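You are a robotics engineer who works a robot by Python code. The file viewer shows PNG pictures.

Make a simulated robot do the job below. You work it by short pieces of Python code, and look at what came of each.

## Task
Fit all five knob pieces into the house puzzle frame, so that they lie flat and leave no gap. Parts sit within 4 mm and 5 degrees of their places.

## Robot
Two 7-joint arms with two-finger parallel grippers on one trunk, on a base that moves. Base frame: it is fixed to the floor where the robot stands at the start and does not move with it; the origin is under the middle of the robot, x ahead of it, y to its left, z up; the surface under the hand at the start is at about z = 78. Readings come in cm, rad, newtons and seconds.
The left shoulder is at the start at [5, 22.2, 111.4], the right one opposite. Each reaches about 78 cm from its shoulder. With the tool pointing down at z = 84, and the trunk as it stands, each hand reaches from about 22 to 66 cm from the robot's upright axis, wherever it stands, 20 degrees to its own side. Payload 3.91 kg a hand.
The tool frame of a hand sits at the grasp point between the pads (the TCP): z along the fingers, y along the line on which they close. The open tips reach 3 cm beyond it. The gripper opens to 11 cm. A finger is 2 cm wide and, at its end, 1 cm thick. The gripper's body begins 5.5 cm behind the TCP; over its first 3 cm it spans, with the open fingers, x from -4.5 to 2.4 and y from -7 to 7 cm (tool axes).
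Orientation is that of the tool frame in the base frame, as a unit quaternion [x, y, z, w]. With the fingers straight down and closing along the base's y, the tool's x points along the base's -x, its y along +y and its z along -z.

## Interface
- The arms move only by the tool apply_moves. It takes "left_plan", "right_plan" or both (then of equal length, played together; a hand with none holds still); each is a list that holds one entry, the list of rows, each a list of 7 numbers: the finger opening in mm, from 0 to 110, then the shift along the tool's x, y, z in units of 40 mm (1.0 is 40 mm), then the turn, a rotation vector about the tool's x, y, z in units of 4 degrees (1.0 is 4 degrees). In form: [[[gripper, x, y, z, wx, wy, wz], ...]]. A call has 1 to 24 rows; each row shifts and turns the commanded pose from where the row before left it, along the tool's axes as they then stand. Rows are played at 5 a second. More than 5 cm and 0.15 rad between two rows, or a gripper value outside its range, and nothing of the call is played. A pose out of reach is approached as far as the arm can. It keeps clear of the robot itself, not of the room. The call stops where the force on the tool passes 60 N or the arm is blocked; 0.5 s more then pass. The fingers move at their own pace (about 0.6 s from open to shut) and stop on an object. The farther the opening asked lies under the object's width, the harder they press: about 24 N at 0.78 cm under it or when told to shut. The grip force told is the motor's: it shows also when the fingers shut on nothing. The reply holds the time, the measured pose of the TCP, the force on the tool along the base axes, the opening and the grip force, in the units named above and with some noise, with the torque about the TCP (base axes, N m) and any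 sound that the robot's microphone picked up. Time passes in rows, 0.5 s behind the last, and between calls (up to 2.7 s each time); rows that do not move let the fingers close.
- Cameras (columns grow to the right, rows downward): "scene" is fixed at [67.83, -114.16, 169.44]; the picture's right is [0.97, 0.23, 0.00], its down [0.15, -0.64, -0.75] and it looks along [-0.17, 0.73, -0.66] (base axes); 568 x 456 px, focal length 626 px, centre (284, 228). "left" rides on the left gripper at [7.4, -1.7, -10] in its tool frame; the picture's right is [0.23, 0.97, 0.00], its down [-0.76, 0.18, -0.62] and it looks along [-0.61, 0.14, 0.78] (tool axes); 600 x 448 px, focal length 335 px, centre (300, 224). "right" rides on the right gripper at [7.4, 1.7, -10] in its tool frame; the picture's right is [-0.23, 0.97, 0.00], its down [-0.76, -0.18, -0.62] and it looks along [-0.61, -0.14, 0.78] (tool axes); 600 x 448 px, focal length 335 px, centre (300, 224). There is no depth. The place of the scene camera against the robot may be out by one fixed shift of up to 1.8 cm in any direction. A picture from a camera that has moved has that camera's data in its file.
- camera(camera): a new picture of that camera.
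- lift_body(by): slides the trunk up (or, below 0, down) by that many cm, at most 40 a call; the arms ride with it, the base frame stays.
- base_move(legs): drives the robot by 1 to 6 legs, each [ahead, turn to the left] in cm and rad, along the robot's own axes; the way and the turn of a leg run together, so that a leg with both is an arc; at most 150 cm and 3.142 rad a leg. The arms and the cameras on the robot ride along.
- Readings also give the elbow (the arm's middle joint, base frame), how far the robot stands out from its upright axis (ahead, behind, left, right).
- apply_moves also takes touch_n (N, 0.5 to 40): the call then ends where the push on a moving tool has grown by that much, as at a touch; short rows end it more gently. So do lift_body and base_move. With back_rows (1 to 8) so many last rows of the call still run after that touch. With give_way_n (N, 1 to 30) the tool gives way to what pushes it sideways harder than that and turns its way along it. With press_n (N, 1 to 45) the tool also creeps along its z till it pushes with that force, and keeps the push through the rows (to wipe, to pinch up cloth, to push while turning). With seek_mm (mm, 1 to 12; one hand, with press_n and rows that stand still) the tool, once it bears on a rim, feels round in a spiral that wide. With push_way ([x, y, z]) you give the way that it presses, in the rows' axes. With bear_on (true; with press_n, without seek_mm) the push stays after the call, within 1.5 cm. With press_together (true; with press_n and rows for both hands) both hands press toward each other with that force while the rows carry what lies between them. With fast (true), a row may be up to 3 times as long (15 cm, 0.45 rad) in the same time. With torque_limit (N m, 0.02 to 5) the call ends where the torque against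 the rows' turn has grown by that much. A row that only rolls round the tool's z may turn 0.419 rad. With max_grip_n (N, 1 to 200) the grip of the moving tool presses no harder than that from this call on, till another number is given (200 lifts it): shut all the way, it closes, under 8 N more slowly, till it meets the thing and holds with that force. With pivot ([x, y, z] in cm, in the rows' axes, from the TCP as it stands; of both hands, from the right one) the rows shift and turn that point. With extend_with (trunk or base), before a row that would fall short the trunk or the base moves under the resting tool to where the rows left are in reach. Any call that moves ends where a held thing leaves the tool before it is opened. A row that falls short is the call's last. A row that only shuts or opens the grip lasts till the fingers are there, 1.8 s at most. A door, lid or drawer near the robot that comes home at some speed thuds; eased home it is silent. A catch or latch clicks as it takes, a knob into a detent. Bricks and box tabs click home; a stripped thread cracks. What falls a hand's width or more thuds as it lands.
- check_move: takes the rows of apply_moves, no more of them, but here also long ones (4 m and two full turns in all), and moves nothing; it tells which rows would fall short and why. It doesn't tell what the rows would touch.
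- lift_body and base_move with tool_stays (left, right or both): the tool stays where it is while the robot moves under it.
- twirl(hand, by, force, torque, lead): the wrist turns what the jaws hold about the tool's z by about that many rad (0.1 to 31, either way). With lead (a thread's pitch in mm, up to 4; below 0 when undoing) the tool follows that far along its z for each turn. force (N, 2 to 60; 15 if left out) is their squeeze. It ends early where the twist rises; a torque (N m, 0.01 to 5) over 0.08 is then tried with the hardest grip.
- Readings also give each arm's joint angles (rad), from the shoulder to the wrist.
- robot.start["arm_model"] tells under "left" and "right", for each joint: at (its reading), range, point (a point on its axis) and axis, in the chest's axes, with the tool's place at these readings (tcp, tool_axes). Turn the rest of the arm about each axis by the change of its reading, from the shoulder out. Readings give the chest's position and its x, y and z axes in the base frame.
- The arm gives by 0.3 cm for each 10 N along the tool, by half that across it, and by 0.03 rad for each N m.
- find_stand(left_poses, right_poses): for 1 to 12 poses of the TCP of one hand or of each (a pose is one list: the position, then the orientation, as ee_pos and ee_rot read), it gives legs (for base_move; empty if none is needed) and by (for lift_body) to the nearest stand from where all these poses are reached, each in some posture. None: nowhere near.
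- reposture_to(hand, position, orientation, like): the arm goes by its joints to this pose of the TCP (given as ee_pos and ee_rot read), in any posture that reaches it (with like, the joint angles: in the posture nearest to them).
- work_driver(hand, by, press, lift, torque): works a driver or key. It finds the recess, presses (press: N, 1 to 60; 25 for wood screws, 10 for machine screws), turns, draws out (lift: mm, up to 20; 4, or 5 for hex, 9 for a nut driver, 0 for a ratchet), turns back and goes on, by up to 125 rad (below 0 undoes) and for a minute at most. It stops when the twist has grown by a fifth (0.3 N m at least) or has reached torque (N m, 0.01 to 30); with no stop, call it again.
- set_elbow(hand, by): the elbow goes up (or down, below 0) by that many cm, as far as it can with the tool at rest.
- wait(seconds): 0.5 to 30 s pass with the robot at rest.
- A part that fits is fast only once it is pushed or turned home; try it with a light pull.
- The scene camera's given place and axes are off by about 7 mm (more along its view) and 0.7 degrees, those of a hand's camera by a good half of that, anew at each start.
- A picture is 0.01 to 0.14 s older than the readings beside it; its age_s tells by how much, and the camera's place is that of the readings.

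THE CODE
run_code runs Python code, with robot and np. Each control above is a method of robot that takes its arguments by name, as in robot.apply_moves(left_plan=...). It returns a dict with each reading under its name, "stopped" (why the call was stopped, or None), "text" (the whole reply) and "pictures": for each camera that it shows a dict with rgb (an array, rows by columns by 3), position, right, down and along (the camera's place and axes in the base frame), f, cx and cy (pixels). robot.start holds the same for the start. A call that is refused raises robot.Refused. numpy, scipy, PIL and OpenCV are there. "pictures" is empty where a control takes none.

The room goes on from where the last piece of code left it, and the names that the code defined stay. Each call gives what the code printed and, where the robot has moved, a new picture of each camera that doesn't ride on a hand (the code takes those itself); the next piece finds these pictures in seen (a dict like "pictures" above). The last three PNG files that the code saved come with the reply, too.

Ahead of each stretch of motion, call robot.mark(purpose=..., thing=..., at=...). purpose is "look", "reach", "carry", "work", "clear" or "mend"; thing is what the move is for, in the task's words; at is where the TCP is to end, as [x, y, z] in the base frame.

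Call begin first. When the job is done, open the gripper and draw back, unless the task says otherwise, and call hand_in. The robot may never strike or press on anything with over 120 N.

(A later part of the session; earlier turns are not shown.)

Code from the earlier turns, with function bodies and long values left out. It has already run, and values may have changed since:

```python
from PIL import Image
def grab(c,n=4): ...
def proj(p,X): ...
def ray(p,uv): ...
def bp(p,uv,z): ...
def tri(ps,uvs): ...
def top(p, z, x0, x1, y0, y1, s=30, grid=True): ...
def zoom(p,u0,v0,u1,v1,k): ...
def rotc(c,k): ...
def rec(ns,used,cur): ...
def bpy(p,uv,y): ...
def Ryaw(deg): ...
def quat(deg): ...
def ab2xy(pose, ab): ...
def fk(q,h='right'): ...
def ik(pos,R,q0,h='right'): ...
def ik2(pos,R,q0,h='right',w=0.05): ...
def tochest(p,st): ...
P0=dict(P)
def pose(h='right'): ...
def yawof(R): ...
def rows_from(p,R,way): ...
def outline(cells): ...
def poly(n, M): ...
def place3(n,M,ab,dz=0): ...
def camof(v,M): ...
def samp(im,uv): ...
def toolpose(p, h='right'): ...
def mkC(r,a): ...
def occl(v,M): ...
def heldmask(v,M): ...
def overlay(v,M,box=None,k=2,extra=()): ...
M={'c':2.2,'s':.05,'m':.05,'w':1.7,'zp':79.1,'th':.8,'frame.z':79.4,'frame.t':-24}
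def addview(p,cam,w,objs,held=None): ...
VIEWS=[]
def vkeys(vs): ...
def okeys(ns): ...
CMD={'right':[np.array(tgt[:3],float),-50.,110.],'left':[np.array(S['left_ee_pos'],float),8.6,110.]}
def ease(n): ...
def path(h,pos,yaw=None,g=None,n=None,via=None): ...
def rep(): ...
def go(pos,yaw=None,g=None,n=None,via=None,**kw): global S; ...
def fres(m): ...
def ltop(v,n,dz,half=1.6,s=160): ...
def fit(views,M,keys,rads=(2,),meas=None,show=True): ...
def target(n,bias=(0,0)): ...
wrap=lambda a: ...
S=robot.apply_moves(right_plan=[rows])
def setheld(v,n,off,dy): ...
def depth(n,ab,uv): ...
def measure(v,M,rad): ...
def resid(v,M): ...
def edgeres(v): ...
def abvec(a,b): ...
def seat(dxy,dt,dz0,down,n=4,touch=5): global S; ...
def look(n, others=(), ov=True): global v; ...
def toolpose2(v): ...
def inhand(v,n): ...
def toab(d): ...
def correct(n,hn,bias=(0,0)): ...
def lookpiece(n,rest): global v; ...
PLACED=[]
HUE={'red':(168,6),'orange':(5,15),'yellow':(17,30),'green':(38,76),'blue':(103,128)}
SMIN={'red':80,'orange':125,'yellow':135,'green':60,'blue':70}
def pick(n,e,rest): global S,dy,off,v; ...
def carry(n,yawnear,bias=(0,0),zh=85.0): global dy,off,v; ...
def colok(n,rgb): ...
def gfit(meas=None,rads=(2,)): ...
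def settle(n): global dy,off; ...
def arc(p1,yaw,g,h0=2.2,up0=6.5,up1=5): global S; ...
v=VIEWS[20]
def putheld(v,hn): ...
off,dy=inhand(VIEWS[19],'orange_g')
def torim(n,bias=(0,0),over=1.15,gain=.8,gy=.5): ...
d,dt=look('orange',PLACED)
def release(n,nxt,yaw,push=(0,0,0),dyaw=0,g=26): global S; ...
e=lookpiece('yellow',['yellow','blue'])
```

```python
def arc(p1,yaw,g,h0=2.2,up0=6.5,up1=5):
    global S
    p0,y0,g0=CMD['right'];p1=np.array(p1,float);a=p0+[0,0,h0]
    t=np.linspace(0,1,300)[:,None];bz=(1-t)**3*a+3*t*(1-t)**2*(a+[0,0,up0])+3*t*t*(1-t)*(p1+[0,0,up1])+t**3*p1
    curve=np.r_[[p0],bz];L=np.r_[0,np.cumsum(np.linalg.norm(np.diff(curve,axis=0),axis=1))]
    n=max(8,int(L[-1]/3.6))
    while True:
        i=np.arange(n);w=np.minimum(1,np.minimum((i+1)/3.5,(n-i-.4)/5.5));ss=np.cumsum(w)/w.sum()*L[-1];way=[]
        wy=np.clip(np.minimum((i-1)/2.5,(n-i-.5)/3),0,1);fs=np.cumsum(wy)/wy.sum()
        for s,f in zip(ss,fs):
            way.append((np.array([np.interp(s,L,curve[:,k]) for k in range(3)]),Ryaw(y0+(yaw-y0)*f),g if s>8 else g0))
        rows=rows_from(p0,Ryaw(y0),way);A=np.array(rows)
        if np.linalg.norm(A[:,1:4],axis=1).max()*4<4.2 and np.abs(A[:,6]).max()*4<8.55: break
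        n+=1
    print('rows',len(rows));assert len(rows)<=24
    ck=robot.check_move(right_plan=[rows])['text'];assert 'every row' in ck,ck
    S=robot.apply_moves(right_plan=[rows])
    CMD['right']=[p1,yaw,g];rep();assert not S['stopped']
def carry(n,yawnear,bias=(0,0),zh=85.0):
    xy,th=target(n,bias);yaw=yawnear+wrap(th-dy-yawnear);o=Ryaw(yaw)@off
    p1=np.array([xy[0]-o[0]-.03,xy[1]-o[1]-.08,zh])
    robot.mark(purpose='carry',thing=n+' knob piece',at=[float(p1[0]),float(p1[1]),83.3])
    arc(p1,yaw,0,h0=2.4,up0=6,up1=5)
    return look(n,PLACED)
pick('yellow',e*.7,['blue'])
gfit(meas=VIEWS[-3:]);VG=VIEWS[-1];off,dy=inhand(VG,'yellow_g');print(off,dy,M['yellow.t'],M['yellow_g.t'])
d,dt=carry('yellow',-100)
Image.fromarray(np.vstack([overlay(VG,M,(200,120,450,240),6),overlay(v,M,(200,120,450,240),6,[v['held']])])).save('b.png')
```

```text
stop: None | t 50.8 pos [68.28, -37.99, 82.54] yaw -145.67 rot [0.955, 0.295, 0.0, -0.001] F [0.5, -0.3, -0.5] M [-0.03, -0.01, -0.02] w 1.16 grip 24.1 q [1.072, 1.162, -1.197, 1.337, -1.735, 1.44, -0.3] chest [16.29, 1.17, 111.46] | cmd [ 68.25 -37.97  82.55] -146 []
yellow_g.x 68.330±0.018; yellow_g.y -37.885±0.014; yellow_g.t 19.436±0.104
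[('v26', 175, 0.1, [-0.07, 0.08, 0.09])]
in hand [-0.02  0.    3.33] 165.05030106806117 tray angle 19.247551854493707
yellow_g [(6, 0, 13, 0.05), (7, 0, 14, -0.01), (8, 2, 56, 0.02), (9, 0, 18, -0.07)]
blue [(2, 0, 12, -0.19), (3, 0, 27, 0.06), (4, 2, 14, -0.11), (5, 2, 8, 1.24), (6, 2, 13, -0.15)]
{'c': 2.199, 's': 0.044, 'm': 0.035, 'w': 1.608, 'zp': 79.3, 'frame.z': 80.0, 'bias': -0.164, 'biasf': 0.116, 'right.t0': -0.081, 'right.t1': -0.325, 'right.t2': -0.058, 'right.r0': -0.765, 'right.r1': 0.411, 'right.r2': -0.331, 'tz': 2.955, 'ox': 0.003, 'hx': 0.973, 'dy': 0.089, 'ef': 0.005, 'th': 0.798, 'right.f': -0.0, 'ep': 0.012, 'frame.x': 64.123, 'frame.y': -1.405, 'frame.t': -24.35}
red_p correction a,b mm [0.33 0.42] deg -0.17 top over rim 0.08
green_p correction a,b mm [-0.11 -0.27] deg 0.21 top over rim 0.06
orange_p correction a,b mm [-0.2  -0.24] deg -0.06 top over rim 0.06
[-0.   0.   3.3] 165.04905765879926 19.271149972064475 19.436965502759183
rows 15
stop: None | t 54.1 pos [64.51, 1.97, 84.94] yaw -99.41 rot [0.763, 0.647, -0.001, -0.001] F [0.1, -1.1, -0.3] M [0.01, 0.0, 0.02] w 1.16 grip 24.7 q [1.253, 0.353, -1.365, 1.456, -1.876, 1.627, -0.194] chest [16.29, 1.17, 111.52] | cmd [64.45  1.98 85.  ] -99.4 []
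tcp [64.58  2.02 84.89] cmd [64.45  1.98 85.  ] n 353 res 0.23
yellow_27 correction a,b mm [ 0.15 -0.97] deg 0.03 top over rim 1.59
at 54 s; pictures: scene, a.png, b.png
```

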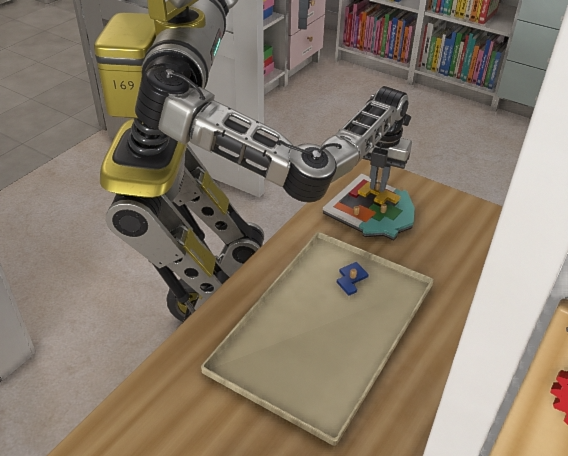

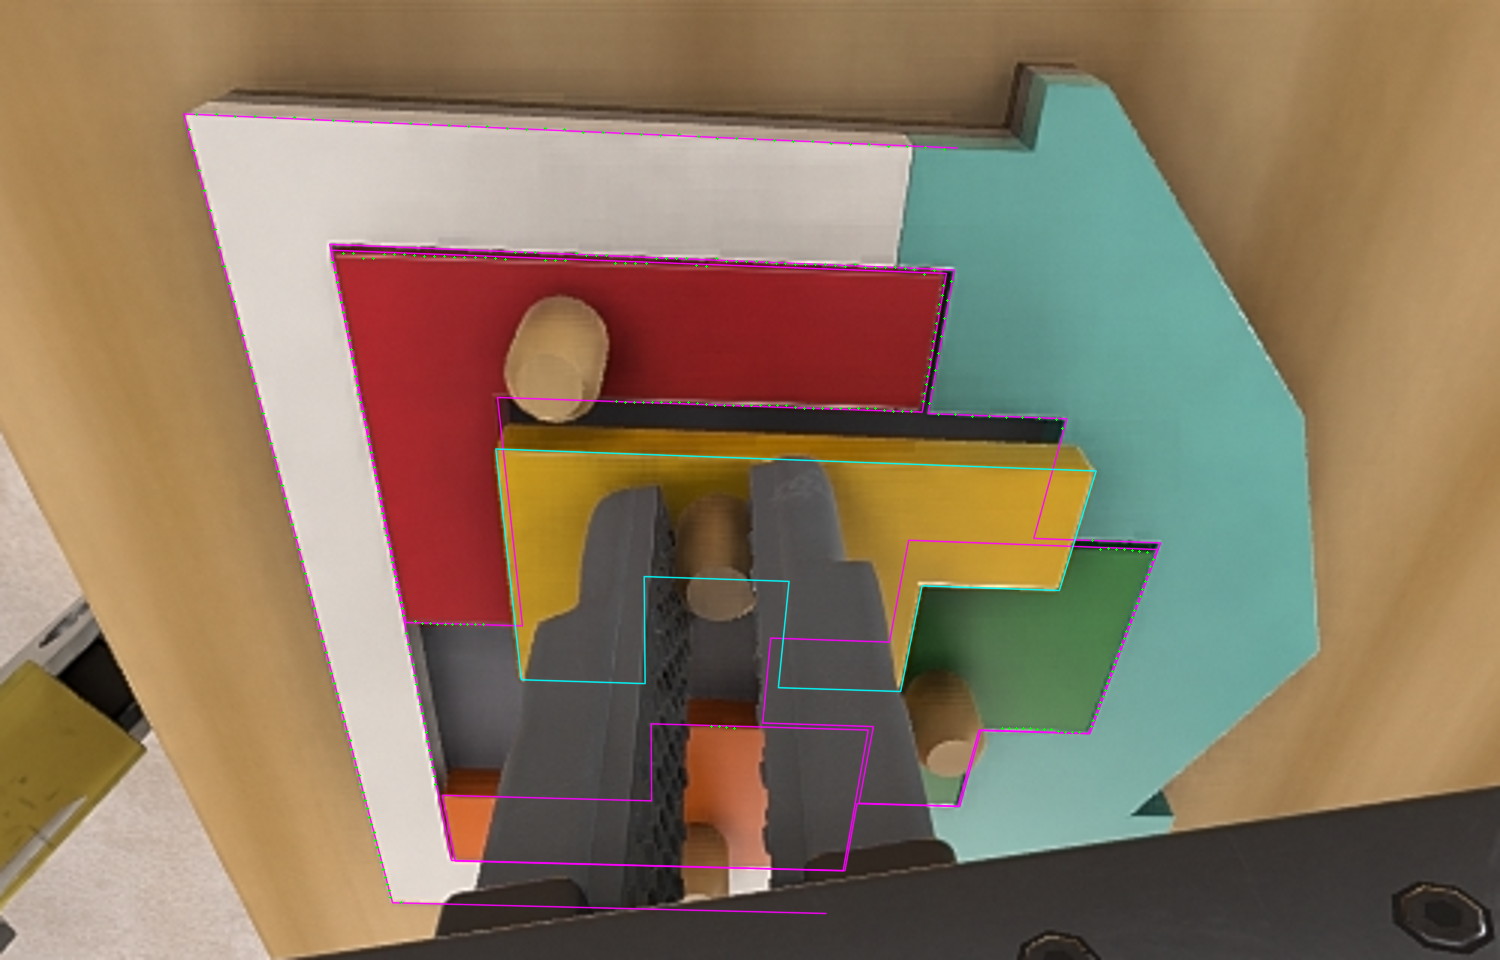

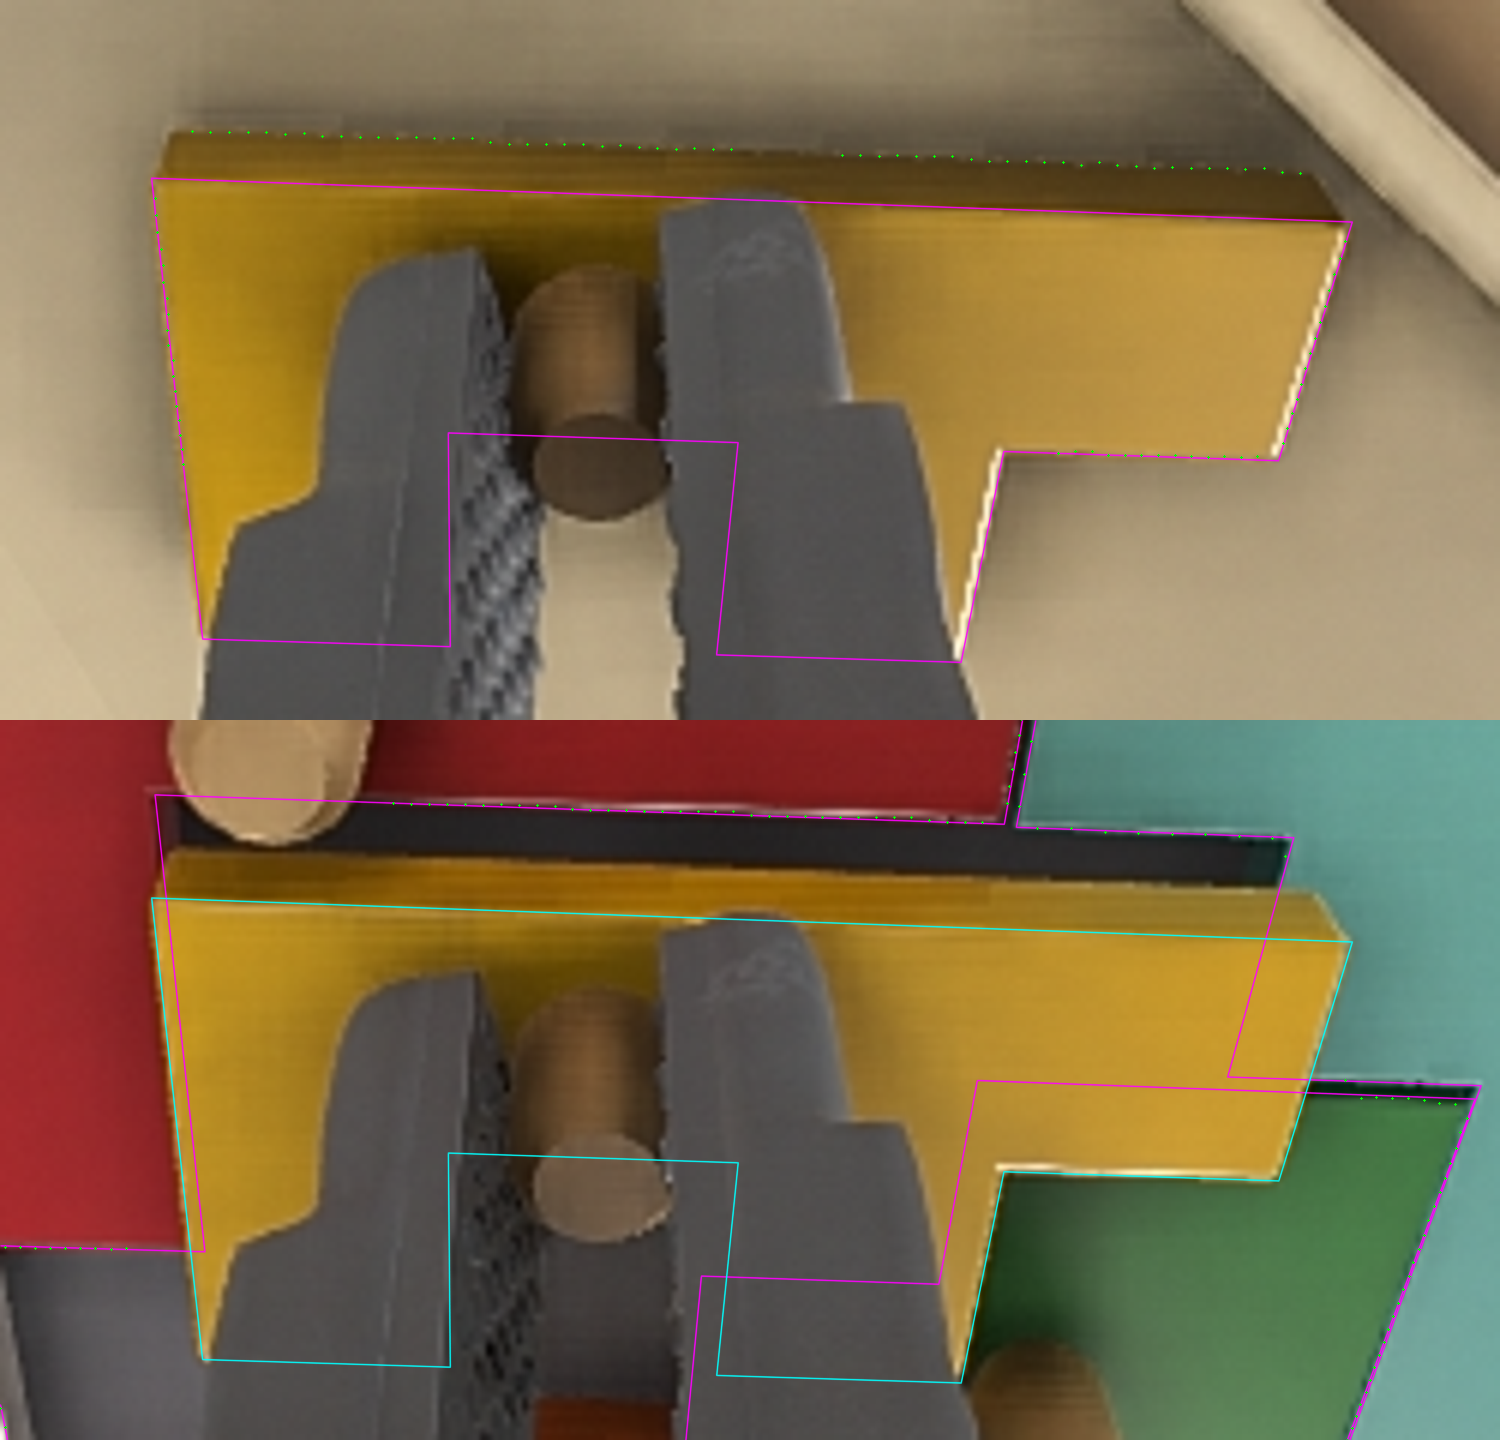

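```python
B=(.015,-.025)
d,dt=torim('yellow',B,over=1.12)
if np.linalg.norm(d)<.12:
    seat(d*.7,dt*.5,-.1,.98)
    d,dt=look('yellow',PLACED)
```

```text
yellow_m correction a,b mm [ 0.3  -1.22] deg 0.03 top over rim 1.59
stop: None | t 54.8 pos [64.39, 2.01, 84.34] yaw -99.41 rot [0.763, 0.647, 0.0, 0.0] F [0.2, 0.8, -0.3] M [0.02, 0.01, -0.01] w 1.16 grip 24.2 q [1.244, 0.354, -1.37, 1.457, -1.883, 1.618, -0.192] chest [16.29, 1.17, 111.52] | cmd [64.35  1.99 84.53] -99.38 []
tcp [64.46  1.99 84.4 ] cmd [64.35  1.99 84.53] n 346 res 0.26
yellow_28 correction a,b mm [-0.7  -0.07] deg 0.09 top over rim 1.1
yellow_28 correction a,b mm [-0.55 -0.32] deg 0.09 top over rim 1.1
stop: None | t 56.3 pos [64.44, 2.02, 83.29] yaw -99.49 rot [0.763, 0.646, 0.0, 0.0] F [0.0, -0.7, -0.5] M [-0.02, -0.01, 0.0] w 1.16 grip 24.1 q [1.229, 0.349, -1.381, 1.443, -1.897, 1.597, -0.197] chest [16.28, 1.17, 111.52] | cmd [64.34  2.04 83.45] -99.34 []
tcp [64.5   2.07 83.35] cmd [64.34  2.04 83.45] n 317 res 0.27
yellow_29 correction a,b mm [ 0.32 -0.06] deg 0.14 top over rim 0.05
at 56 s; pictures: scene, a.png
```

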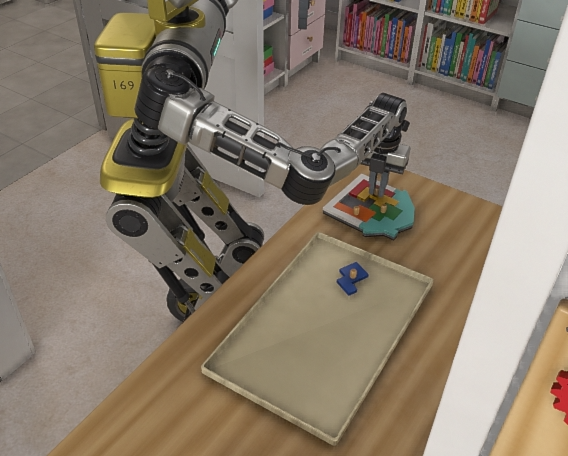

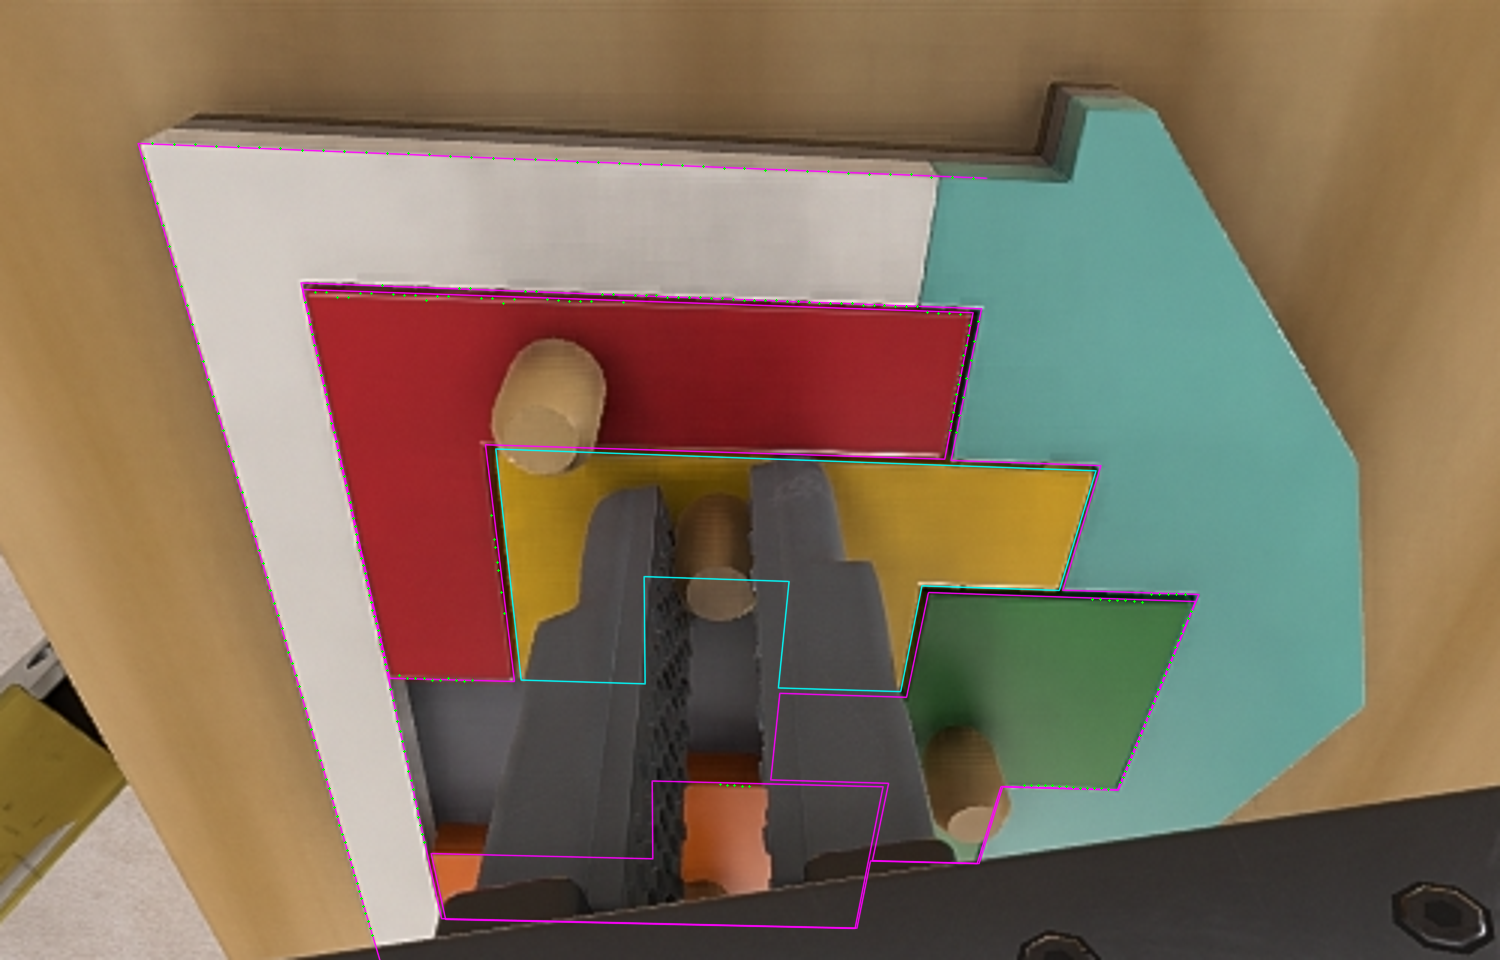

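```python
release('yellow','blue',-140,g=24)
e=lookpiece('blue',['blue'])
```

```text
stop: None | t 56.9 pos [64.43, 2.03, 83.28] yaw -99.08 rot [0.761, 0.649, -0.001, 0.0] F [0.2, -0.4, 0.2] M [0.01, -0.02, 0.02] w 2.35 grip 0.0 q [1.23, 0.349, -1.381, 1.445, -1.897, 1.595, -0.202] chest [16.29, 1.17, 111.52] | cmd [64.34  2.04 83.45] -99.34 []
yellow_p correction a,b mm [0.58 0.18] deg 0.0 top over rim 0.09
rows 12
stop: None | t 59.8 pos [63.12, -24.9, 85.91] yaw -140.01 rot [0.94, 0.342, -0.002, -0.001] F [-0.7, -0.3, -0.5] M [0.01, 0.0, 0.0] w 3.14 grip 0.1 q [1.112, 1.129, -1.211, 1.806, -1.768, 1.56, 0.094] chest [16.29, 1.17, 111.52] | cmd [ 62.88 -24.82  86.  ] -140 []
tcp [ 62.95 -24.72  85.95] knob minus tcp mm [-0.18 -0.79] res 0.08
at 60 s; pictures: scene, b.png, a.png
```

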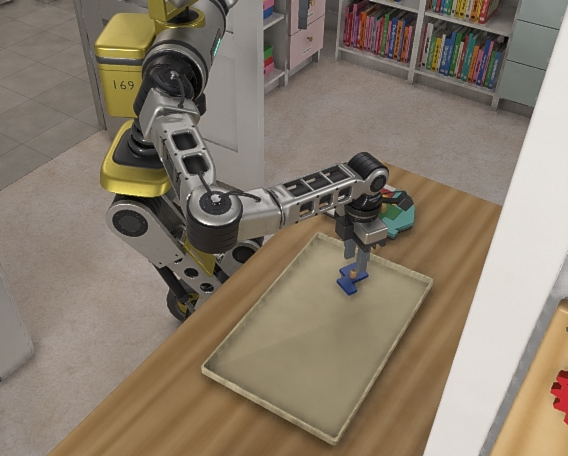

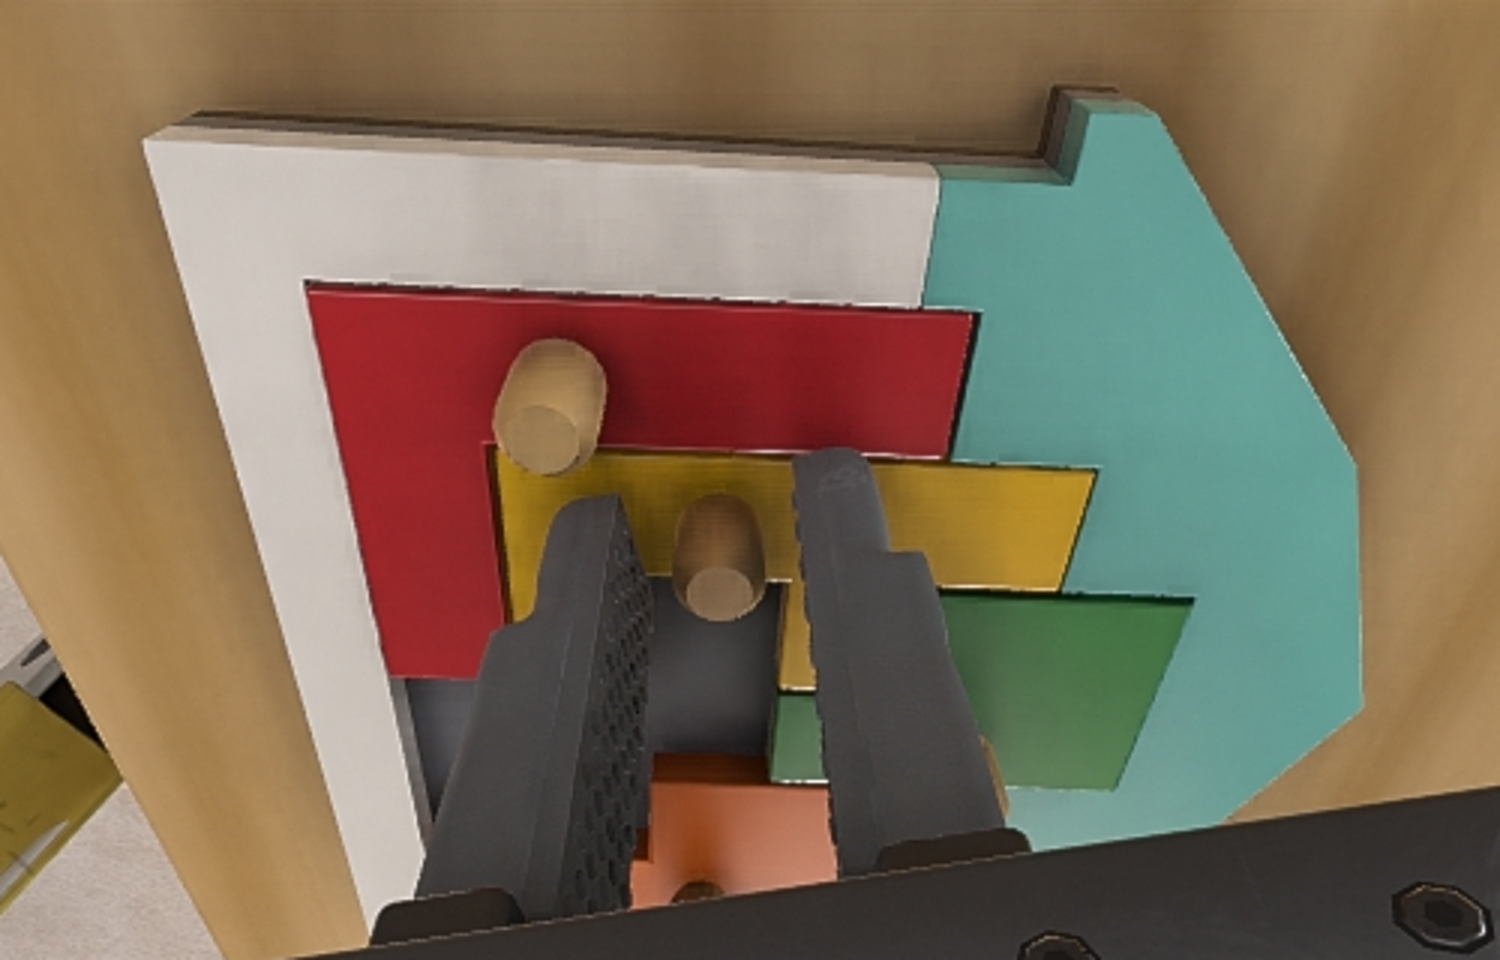

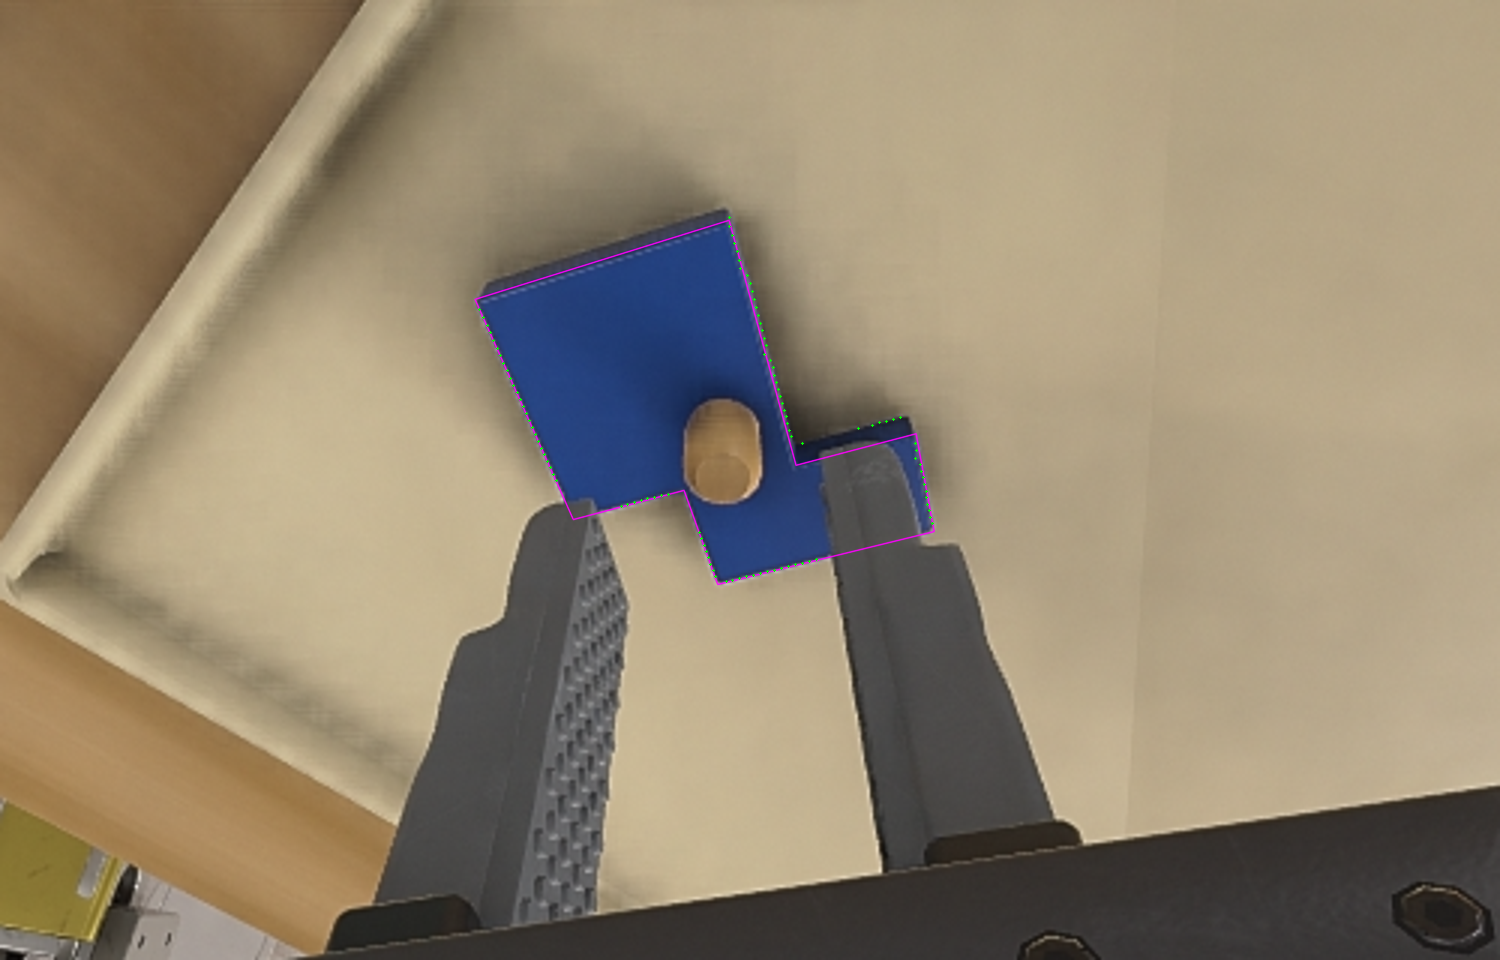

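```python
SMIN['blue']=25;HUE['blue']=(103,140)
pick('blue',e*.7,[])
gfit(meas=VIEWS[-3:]);VG=VIEWS[-1];off,dy=inhand(VG,'blue_g');print(off,dy,M['blue.t'],M['blue_g.t'])
SMIN['blue']=70
d,dt=carry('blue',-28)
Image.fromarray(np.hstack([overlay(VG,M,(190,80,410,250),4),overlay(v,M,(190,80,410,250),4,[v['held']])])).save('b.png')
```

```text
stop: None | t 61.4 pos [63.07, -24.97, 82.64] yaw -139.87 rot [0.939, 0.343, -0.002, -0.001] F [-0.6, -0.6, 0.4] M [0.04, 0.01, -0.03] w 1.15 grip 24.3 q [1.051, 1.114, -1.239, 1.772, -1.815, 1.482, 0.08] chest [16.29, 1.17, 111.52] | cmd [ 62.87 -24.88  82.55] -140 []
blue_g.x 63.001±0.053; blue_g.y -24.892±0.053; blue_g.t -46.247±0.122
[('v32', 106, 0.1, [0.0, 0.0, -0.04])]
in hand [-0.01  0.01  3.3 ] 93.64259152421724 tray angle -46.17227234012142
blue_g [(0, 0, 27, -0.02), (2, 0, 2, 0.24), (3, 0, 4, -0.15), (4, 0, 14, 0.52), (5, 2, 11, 0.16), (6, 2, 18, -0.08), (7, 2, 30, -0.04)]
{'c': 2.2, 's': 0.04, 'm': 0.038, 'w': 1.589, 'zp': 79.291, 'frame.z': 80.038, 'bias': -0.168, 'biasf': 0.15, 'right.t0': -0.074, 'right.t1': -0.323, 'right.t2': -0.079, 'right.r0': -0.768, 'right.r1': 0.39, 'right.r2': -0.311, 'tz': 2.954, 'ox': 0.002, 'hx': 0.973, 'dy': 0.09, 'ef': -0.007, 'th': 0.785, 'right.f': 0.001, 'ep': 0.02, 'frame.x': 64.126, 'frame.y': -1.408, 'frame.t': -24.374}
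red_p correction a,b mm [0.26 0.55] deg -0.25 top over rim 0.07
green_p correction a,b mm [-0.07 -0.3 ] deg 0.18 top over rim 0.04
orange_p correction a,b mm [-0.15 -0.11] deg -0.05 top over rim 0.07
yellow_p correction a,b mm [0.31 0.15] deg 0.01 top over rim 0.03
[-0.02  0.01  3.32] 93.61299866528685 -46.21456520527183 -46.276899814506066
rows 18
stop: None | t 65.4 pos [60.7, -1.22, 85.02] yaw -27.88 rot [0.241, 0.971, 0.0, 0.0] F [-0.6, 0.2, -0.4] M [0.0, 0.0, 0.02] w 1.18 grip 23.9 q [1.264, 0.503, -1.422, 1.703, -1.838, 1.602, -1.33] chest [16.29, 1.17, 111.47] | cmd [60.61 -1.13 85.  ] -27.99 []
tcp [60.78 -1.09 84.95] cmd [60.61 -1.13 85.  ] n 462 res 0.26
blue_33 correction a,b mm [ 0.21 -1.4 ] deg -0.27 top over rim 1.59
at 65 s; pictures: scene, a.png, b.png
```

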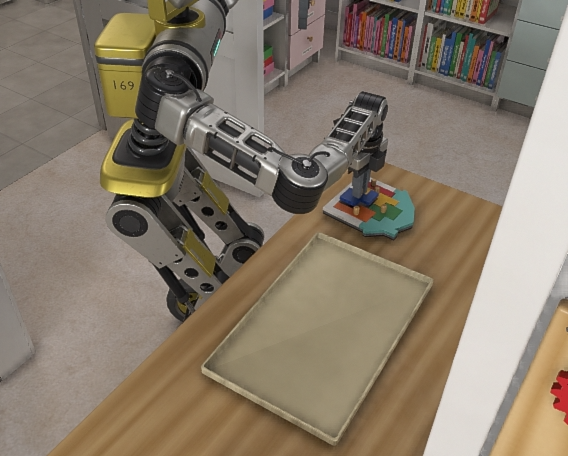

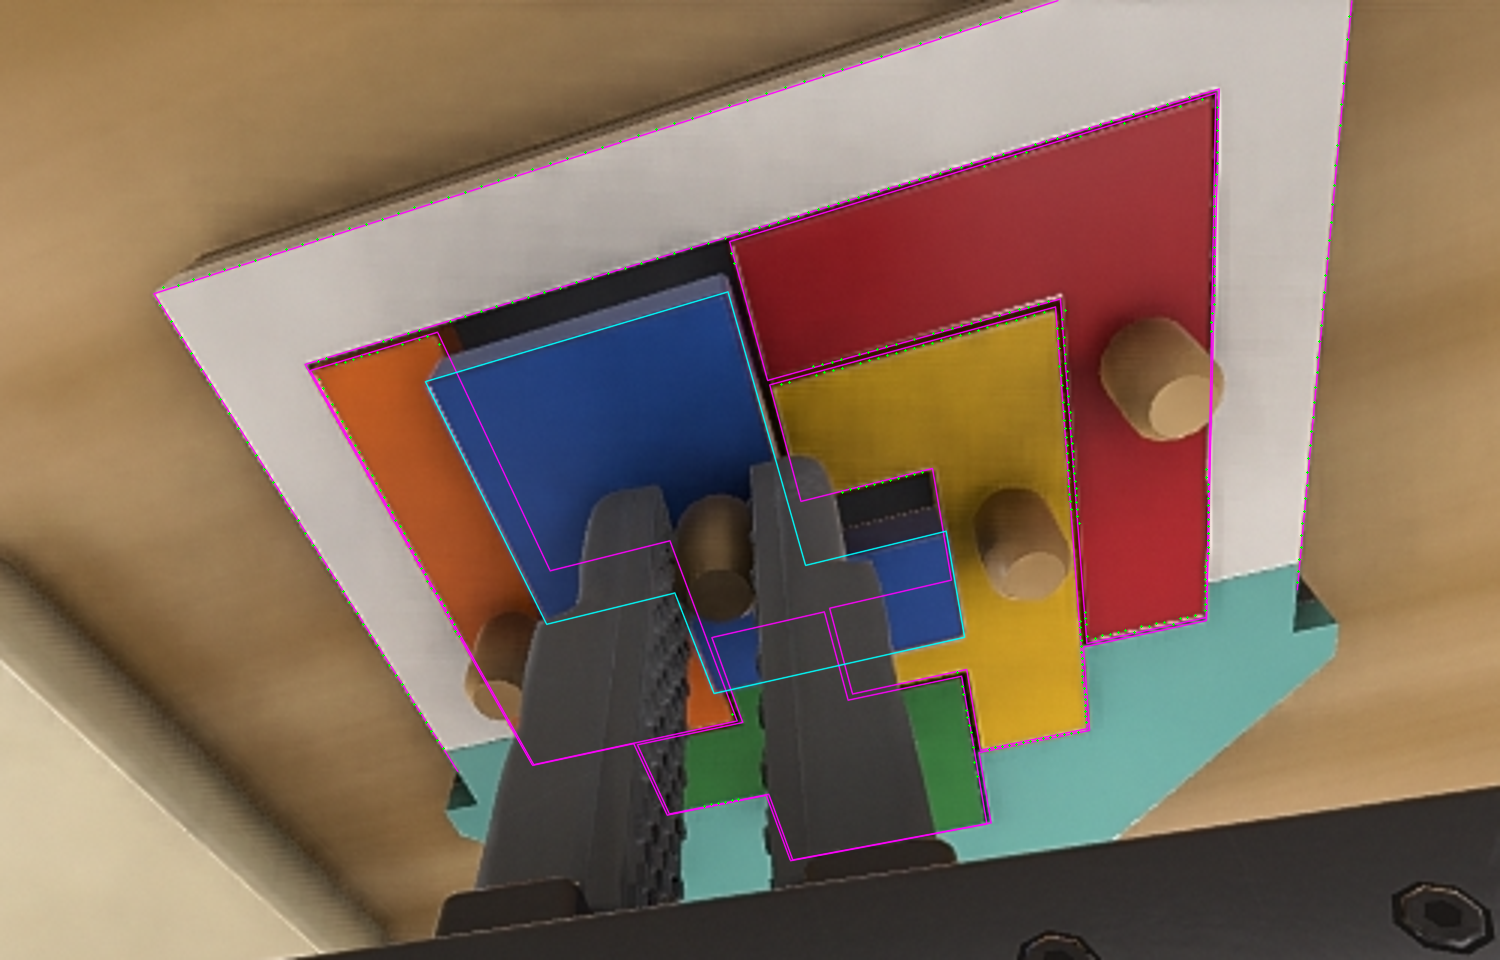

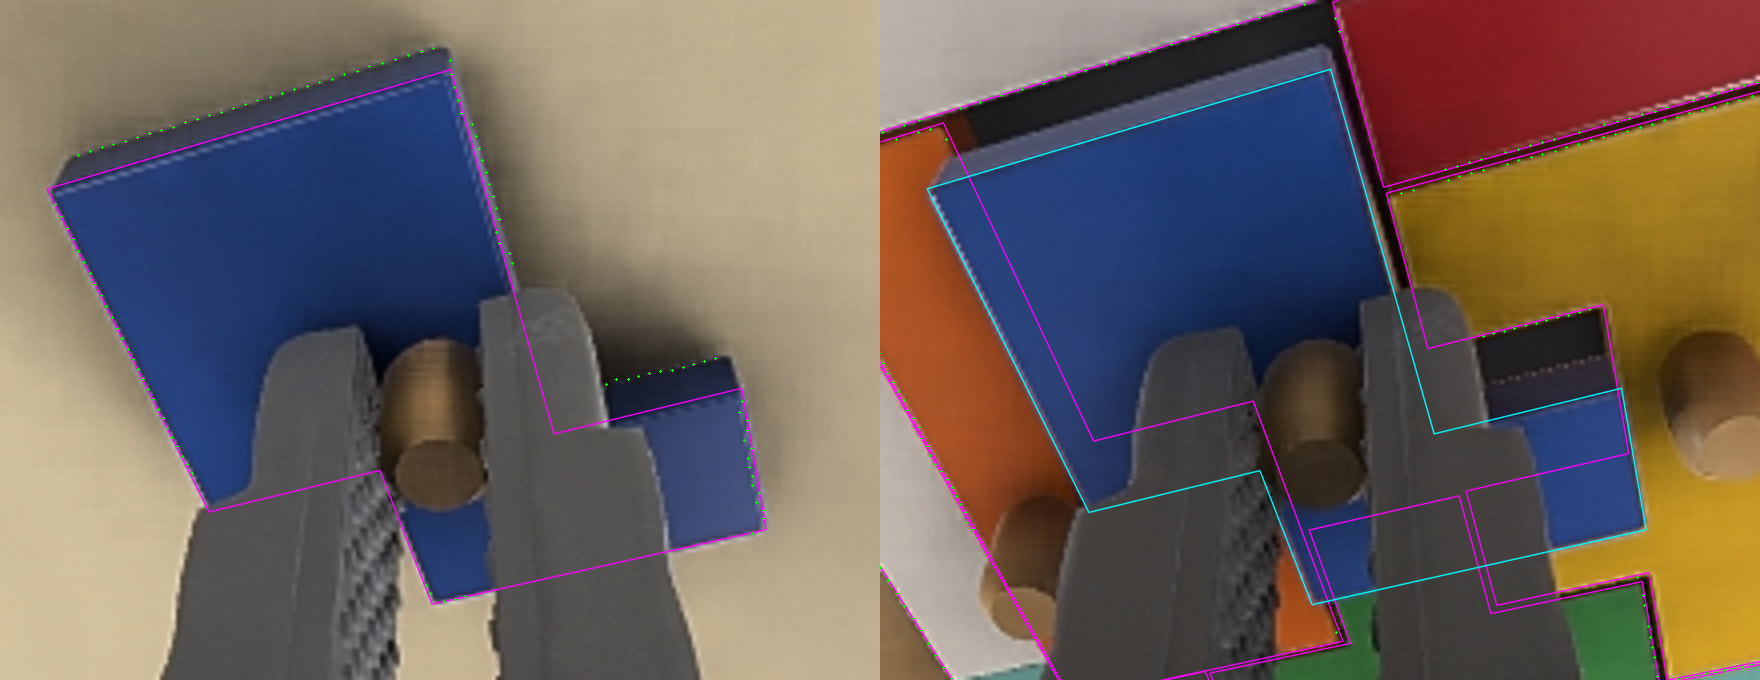

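```python
B=(-.005,-.005)
d,dt=torim('blue',B,over=1.12)
if np.linalg.norm(d)<.12:
    seat(d*.7,dt*.5,-.1,.98)
    d,dt=look('blue',PLACED)
```

```text
blue_m correction a,b mm [ 0.16 -1.45] deg -0.27 top over rim 1.59
stop: None | t 66.1 pos [60.59, -1.08, 84.49] yaw -28.02 rot [0.242, 0.97, 0.0, 0.0] F [0.9, -0.9, 0.0] M [0.0, 0.0, -0.04] w 1.18 grip 23.8 q [1.257, 0.499, -1.428, 1.703, -1.845, 1.595, -1.325] chest [16.29, 1.17, 111.47] | cmd [60.5  -1.09 84.53] -28.12 []
tcp [60.64 -0.98 84.53] cmd [60.5  -1.09 84.53] n 418 res 0.27
blue_34 correction a,b mm [0.53 0.31] deg -0.16 top over rim 1.18
blue_34 correction a,b mm [0.48 0.26] deg -0.16 top over rim 1.18
stop: stopped in row 5 (right hand): the force on the tool changed by as much as was asked; the commanded pose now lies on the row's line, as far along as the tool got | t 67.6 pos [60.45, -1.18, 84.33] yaw -27.88 rot [0.241, 0.971, 0.0, 0.0] F [-1.1, -1.3, 0.5] M [0.01, 0.0, 0.03] w 1.18 grip 24.2 q [1.251, 0.503, -1.431, 1.707, -1.85, 1.59, -1.325] chest [16.28, 1.17, 111.46] | cmd [60.51 -1.13 84.33] -28.2 []
tcp [60.56 -1.07 84.26] cmd [60.51 -1.13 84.33] n 441 res 0.26
blue_35 correction a,b mm [-0.57  0.71] deg -0.21 top over rim 0.9
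at 68 s; pictures: scene, a.png
```

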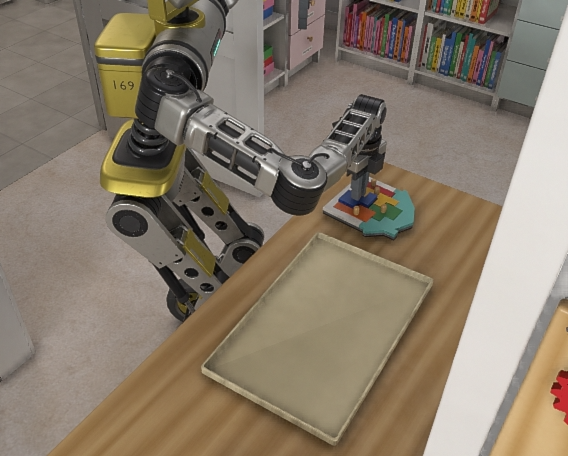

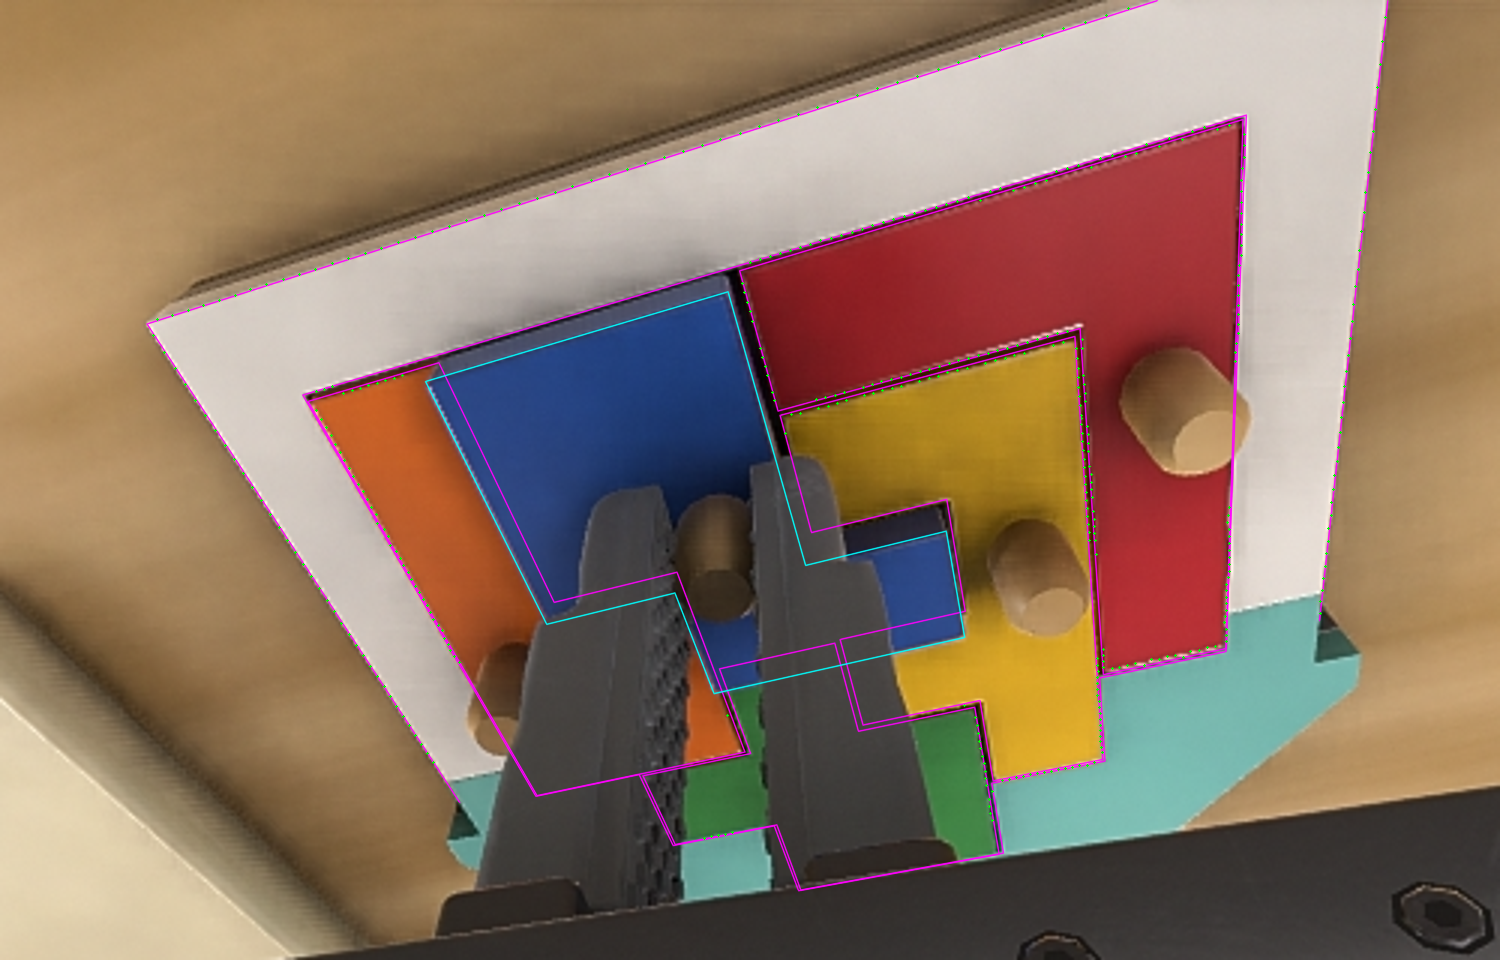

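```python
seat(abvec(-.042,.058),-.05,0,.9)
d,dt=look('blue',PLACED)
```

```text
stop: None | t 68.9 pos [60.6, -1.16, 83.35] yaw -27.88 rot [0.241, 0.971, 0.0, 0.0] F [0.1, 0.3, 1.4] M [-0.03, 0.01, -0.03] w 1.18 grip 23.9 q [1.237, 0.503, -1.44, 1.695, -1.862, 1.573, -1.333] chest [16.29, 1.17, 111.47] | cmd [60.58 -1.11 83.43] -28.25 []
tcp [60.67 -1.17 83.39] cmd [60.58 -1.11 83.43] n 418 res 0.22
blue_36 correction a,b mm [-0.99 -0.82] deg -0.2 top over rim 0.03
at 69 s; pictures: scene, a.png
```

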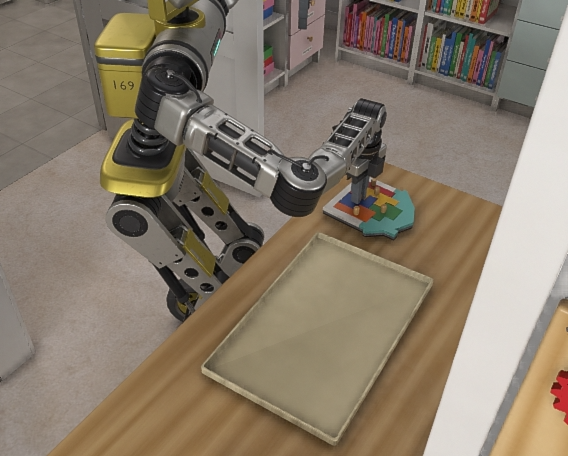

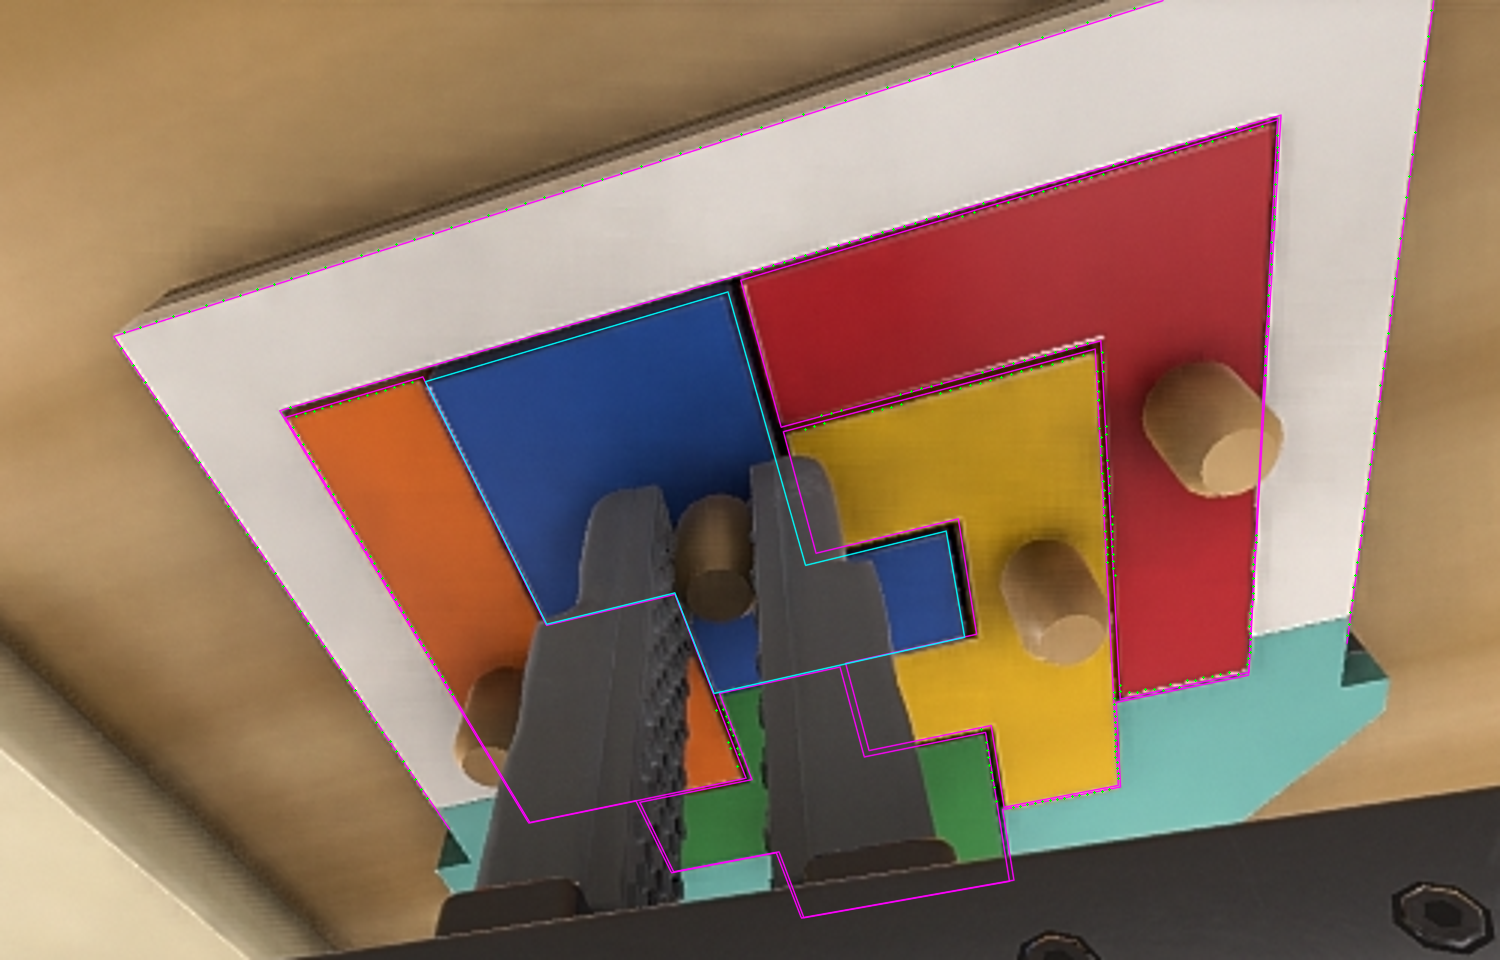

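```python
release('blue',None,0,push=(*abvec(-.07,-.05),0))
robot.mark(purpose='clear',thing='house puzzle',at=[56.0,-2.0,98.0])
p0=CMD['right'][0]
arc([56,-2,98],CMD['right'][1],80,h0=3,up0=4,up1=-3)
v=addview(grab('right',4),'right',S['right_width'],['frame','fout']+PLACED)
M2=dict(M);Mold=M;M=M2
fit([v],M,vkeys([v]),rads=(5,3),show=False)
fit([v],M,vkeys([v])+okeys(PLACED),rads=(2,),show=False)
for o in PLACED: correct(o[:-2],o)
Image.fromarray(top(camof(v,M),M['frame.z'],51,77,-14,12,40)).save('a.png')
sc=grab('scene',4)
Image.fromarray(np.hstack([zoom(P0['scene'],305,160,435,260,7),zoom(sc,305,160,435,260,7)])).save('c.png')
```

```text
stop: None | t 69.7 pos [60.69, -1.18, 83.42] yaw -27.88 rot [0.241, 0.971, 0.0, 0.0] F [-1.1, -0.2, -0.4] M [-0.02, 0.0, 0.01] w 2.59 grip 0.2 q [1.239, 0.497, -1.442, 1.689, -1.862, 1.574, -1.333] chest [16.29, 1.17, 111.47] | cmd [60.56 -1.03 83.43] -28.25 []
blue_p correction a,b mm [-0.35  1.29] deg -0.04 top over rim 0.09
rows 8
stop: None | t 71.7 pos [56.03, -2.08, 98.04] yaw -27.91 rot [0.241, 0.97, 0.001, 0.002] F [-0.7, -0.4, 0.0] M [0.03, 0.01, 0.02] w 8.0 grip 0.0 q [1.56, 0.564, -1.377, 1.927, -1.517, 1.749, -1.138] chest [16.24, 1.2, 111.61] | cmd [56. -2. 98.] -28.25 []
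red_p correction a,b mm [0.56 0.79] deg 0.03 top over rim 0.07
green_p correction a,b mm [-1.01 -0.74] deg -0.31 top over rim 0.04
orange_p correction a,b mm [-0.44 -0.65] deg 0.12 top over rim 0.07
yellow_p correction a,b mm [-76402.77    -36.1 ] deg -2.52 top over rim 0.03
blue_p correction a,b mm [-0.32  0.64] deg -0.06 top over rim 0.09
at 72 s; pictures: scene, b.png, a.png, c.png
```

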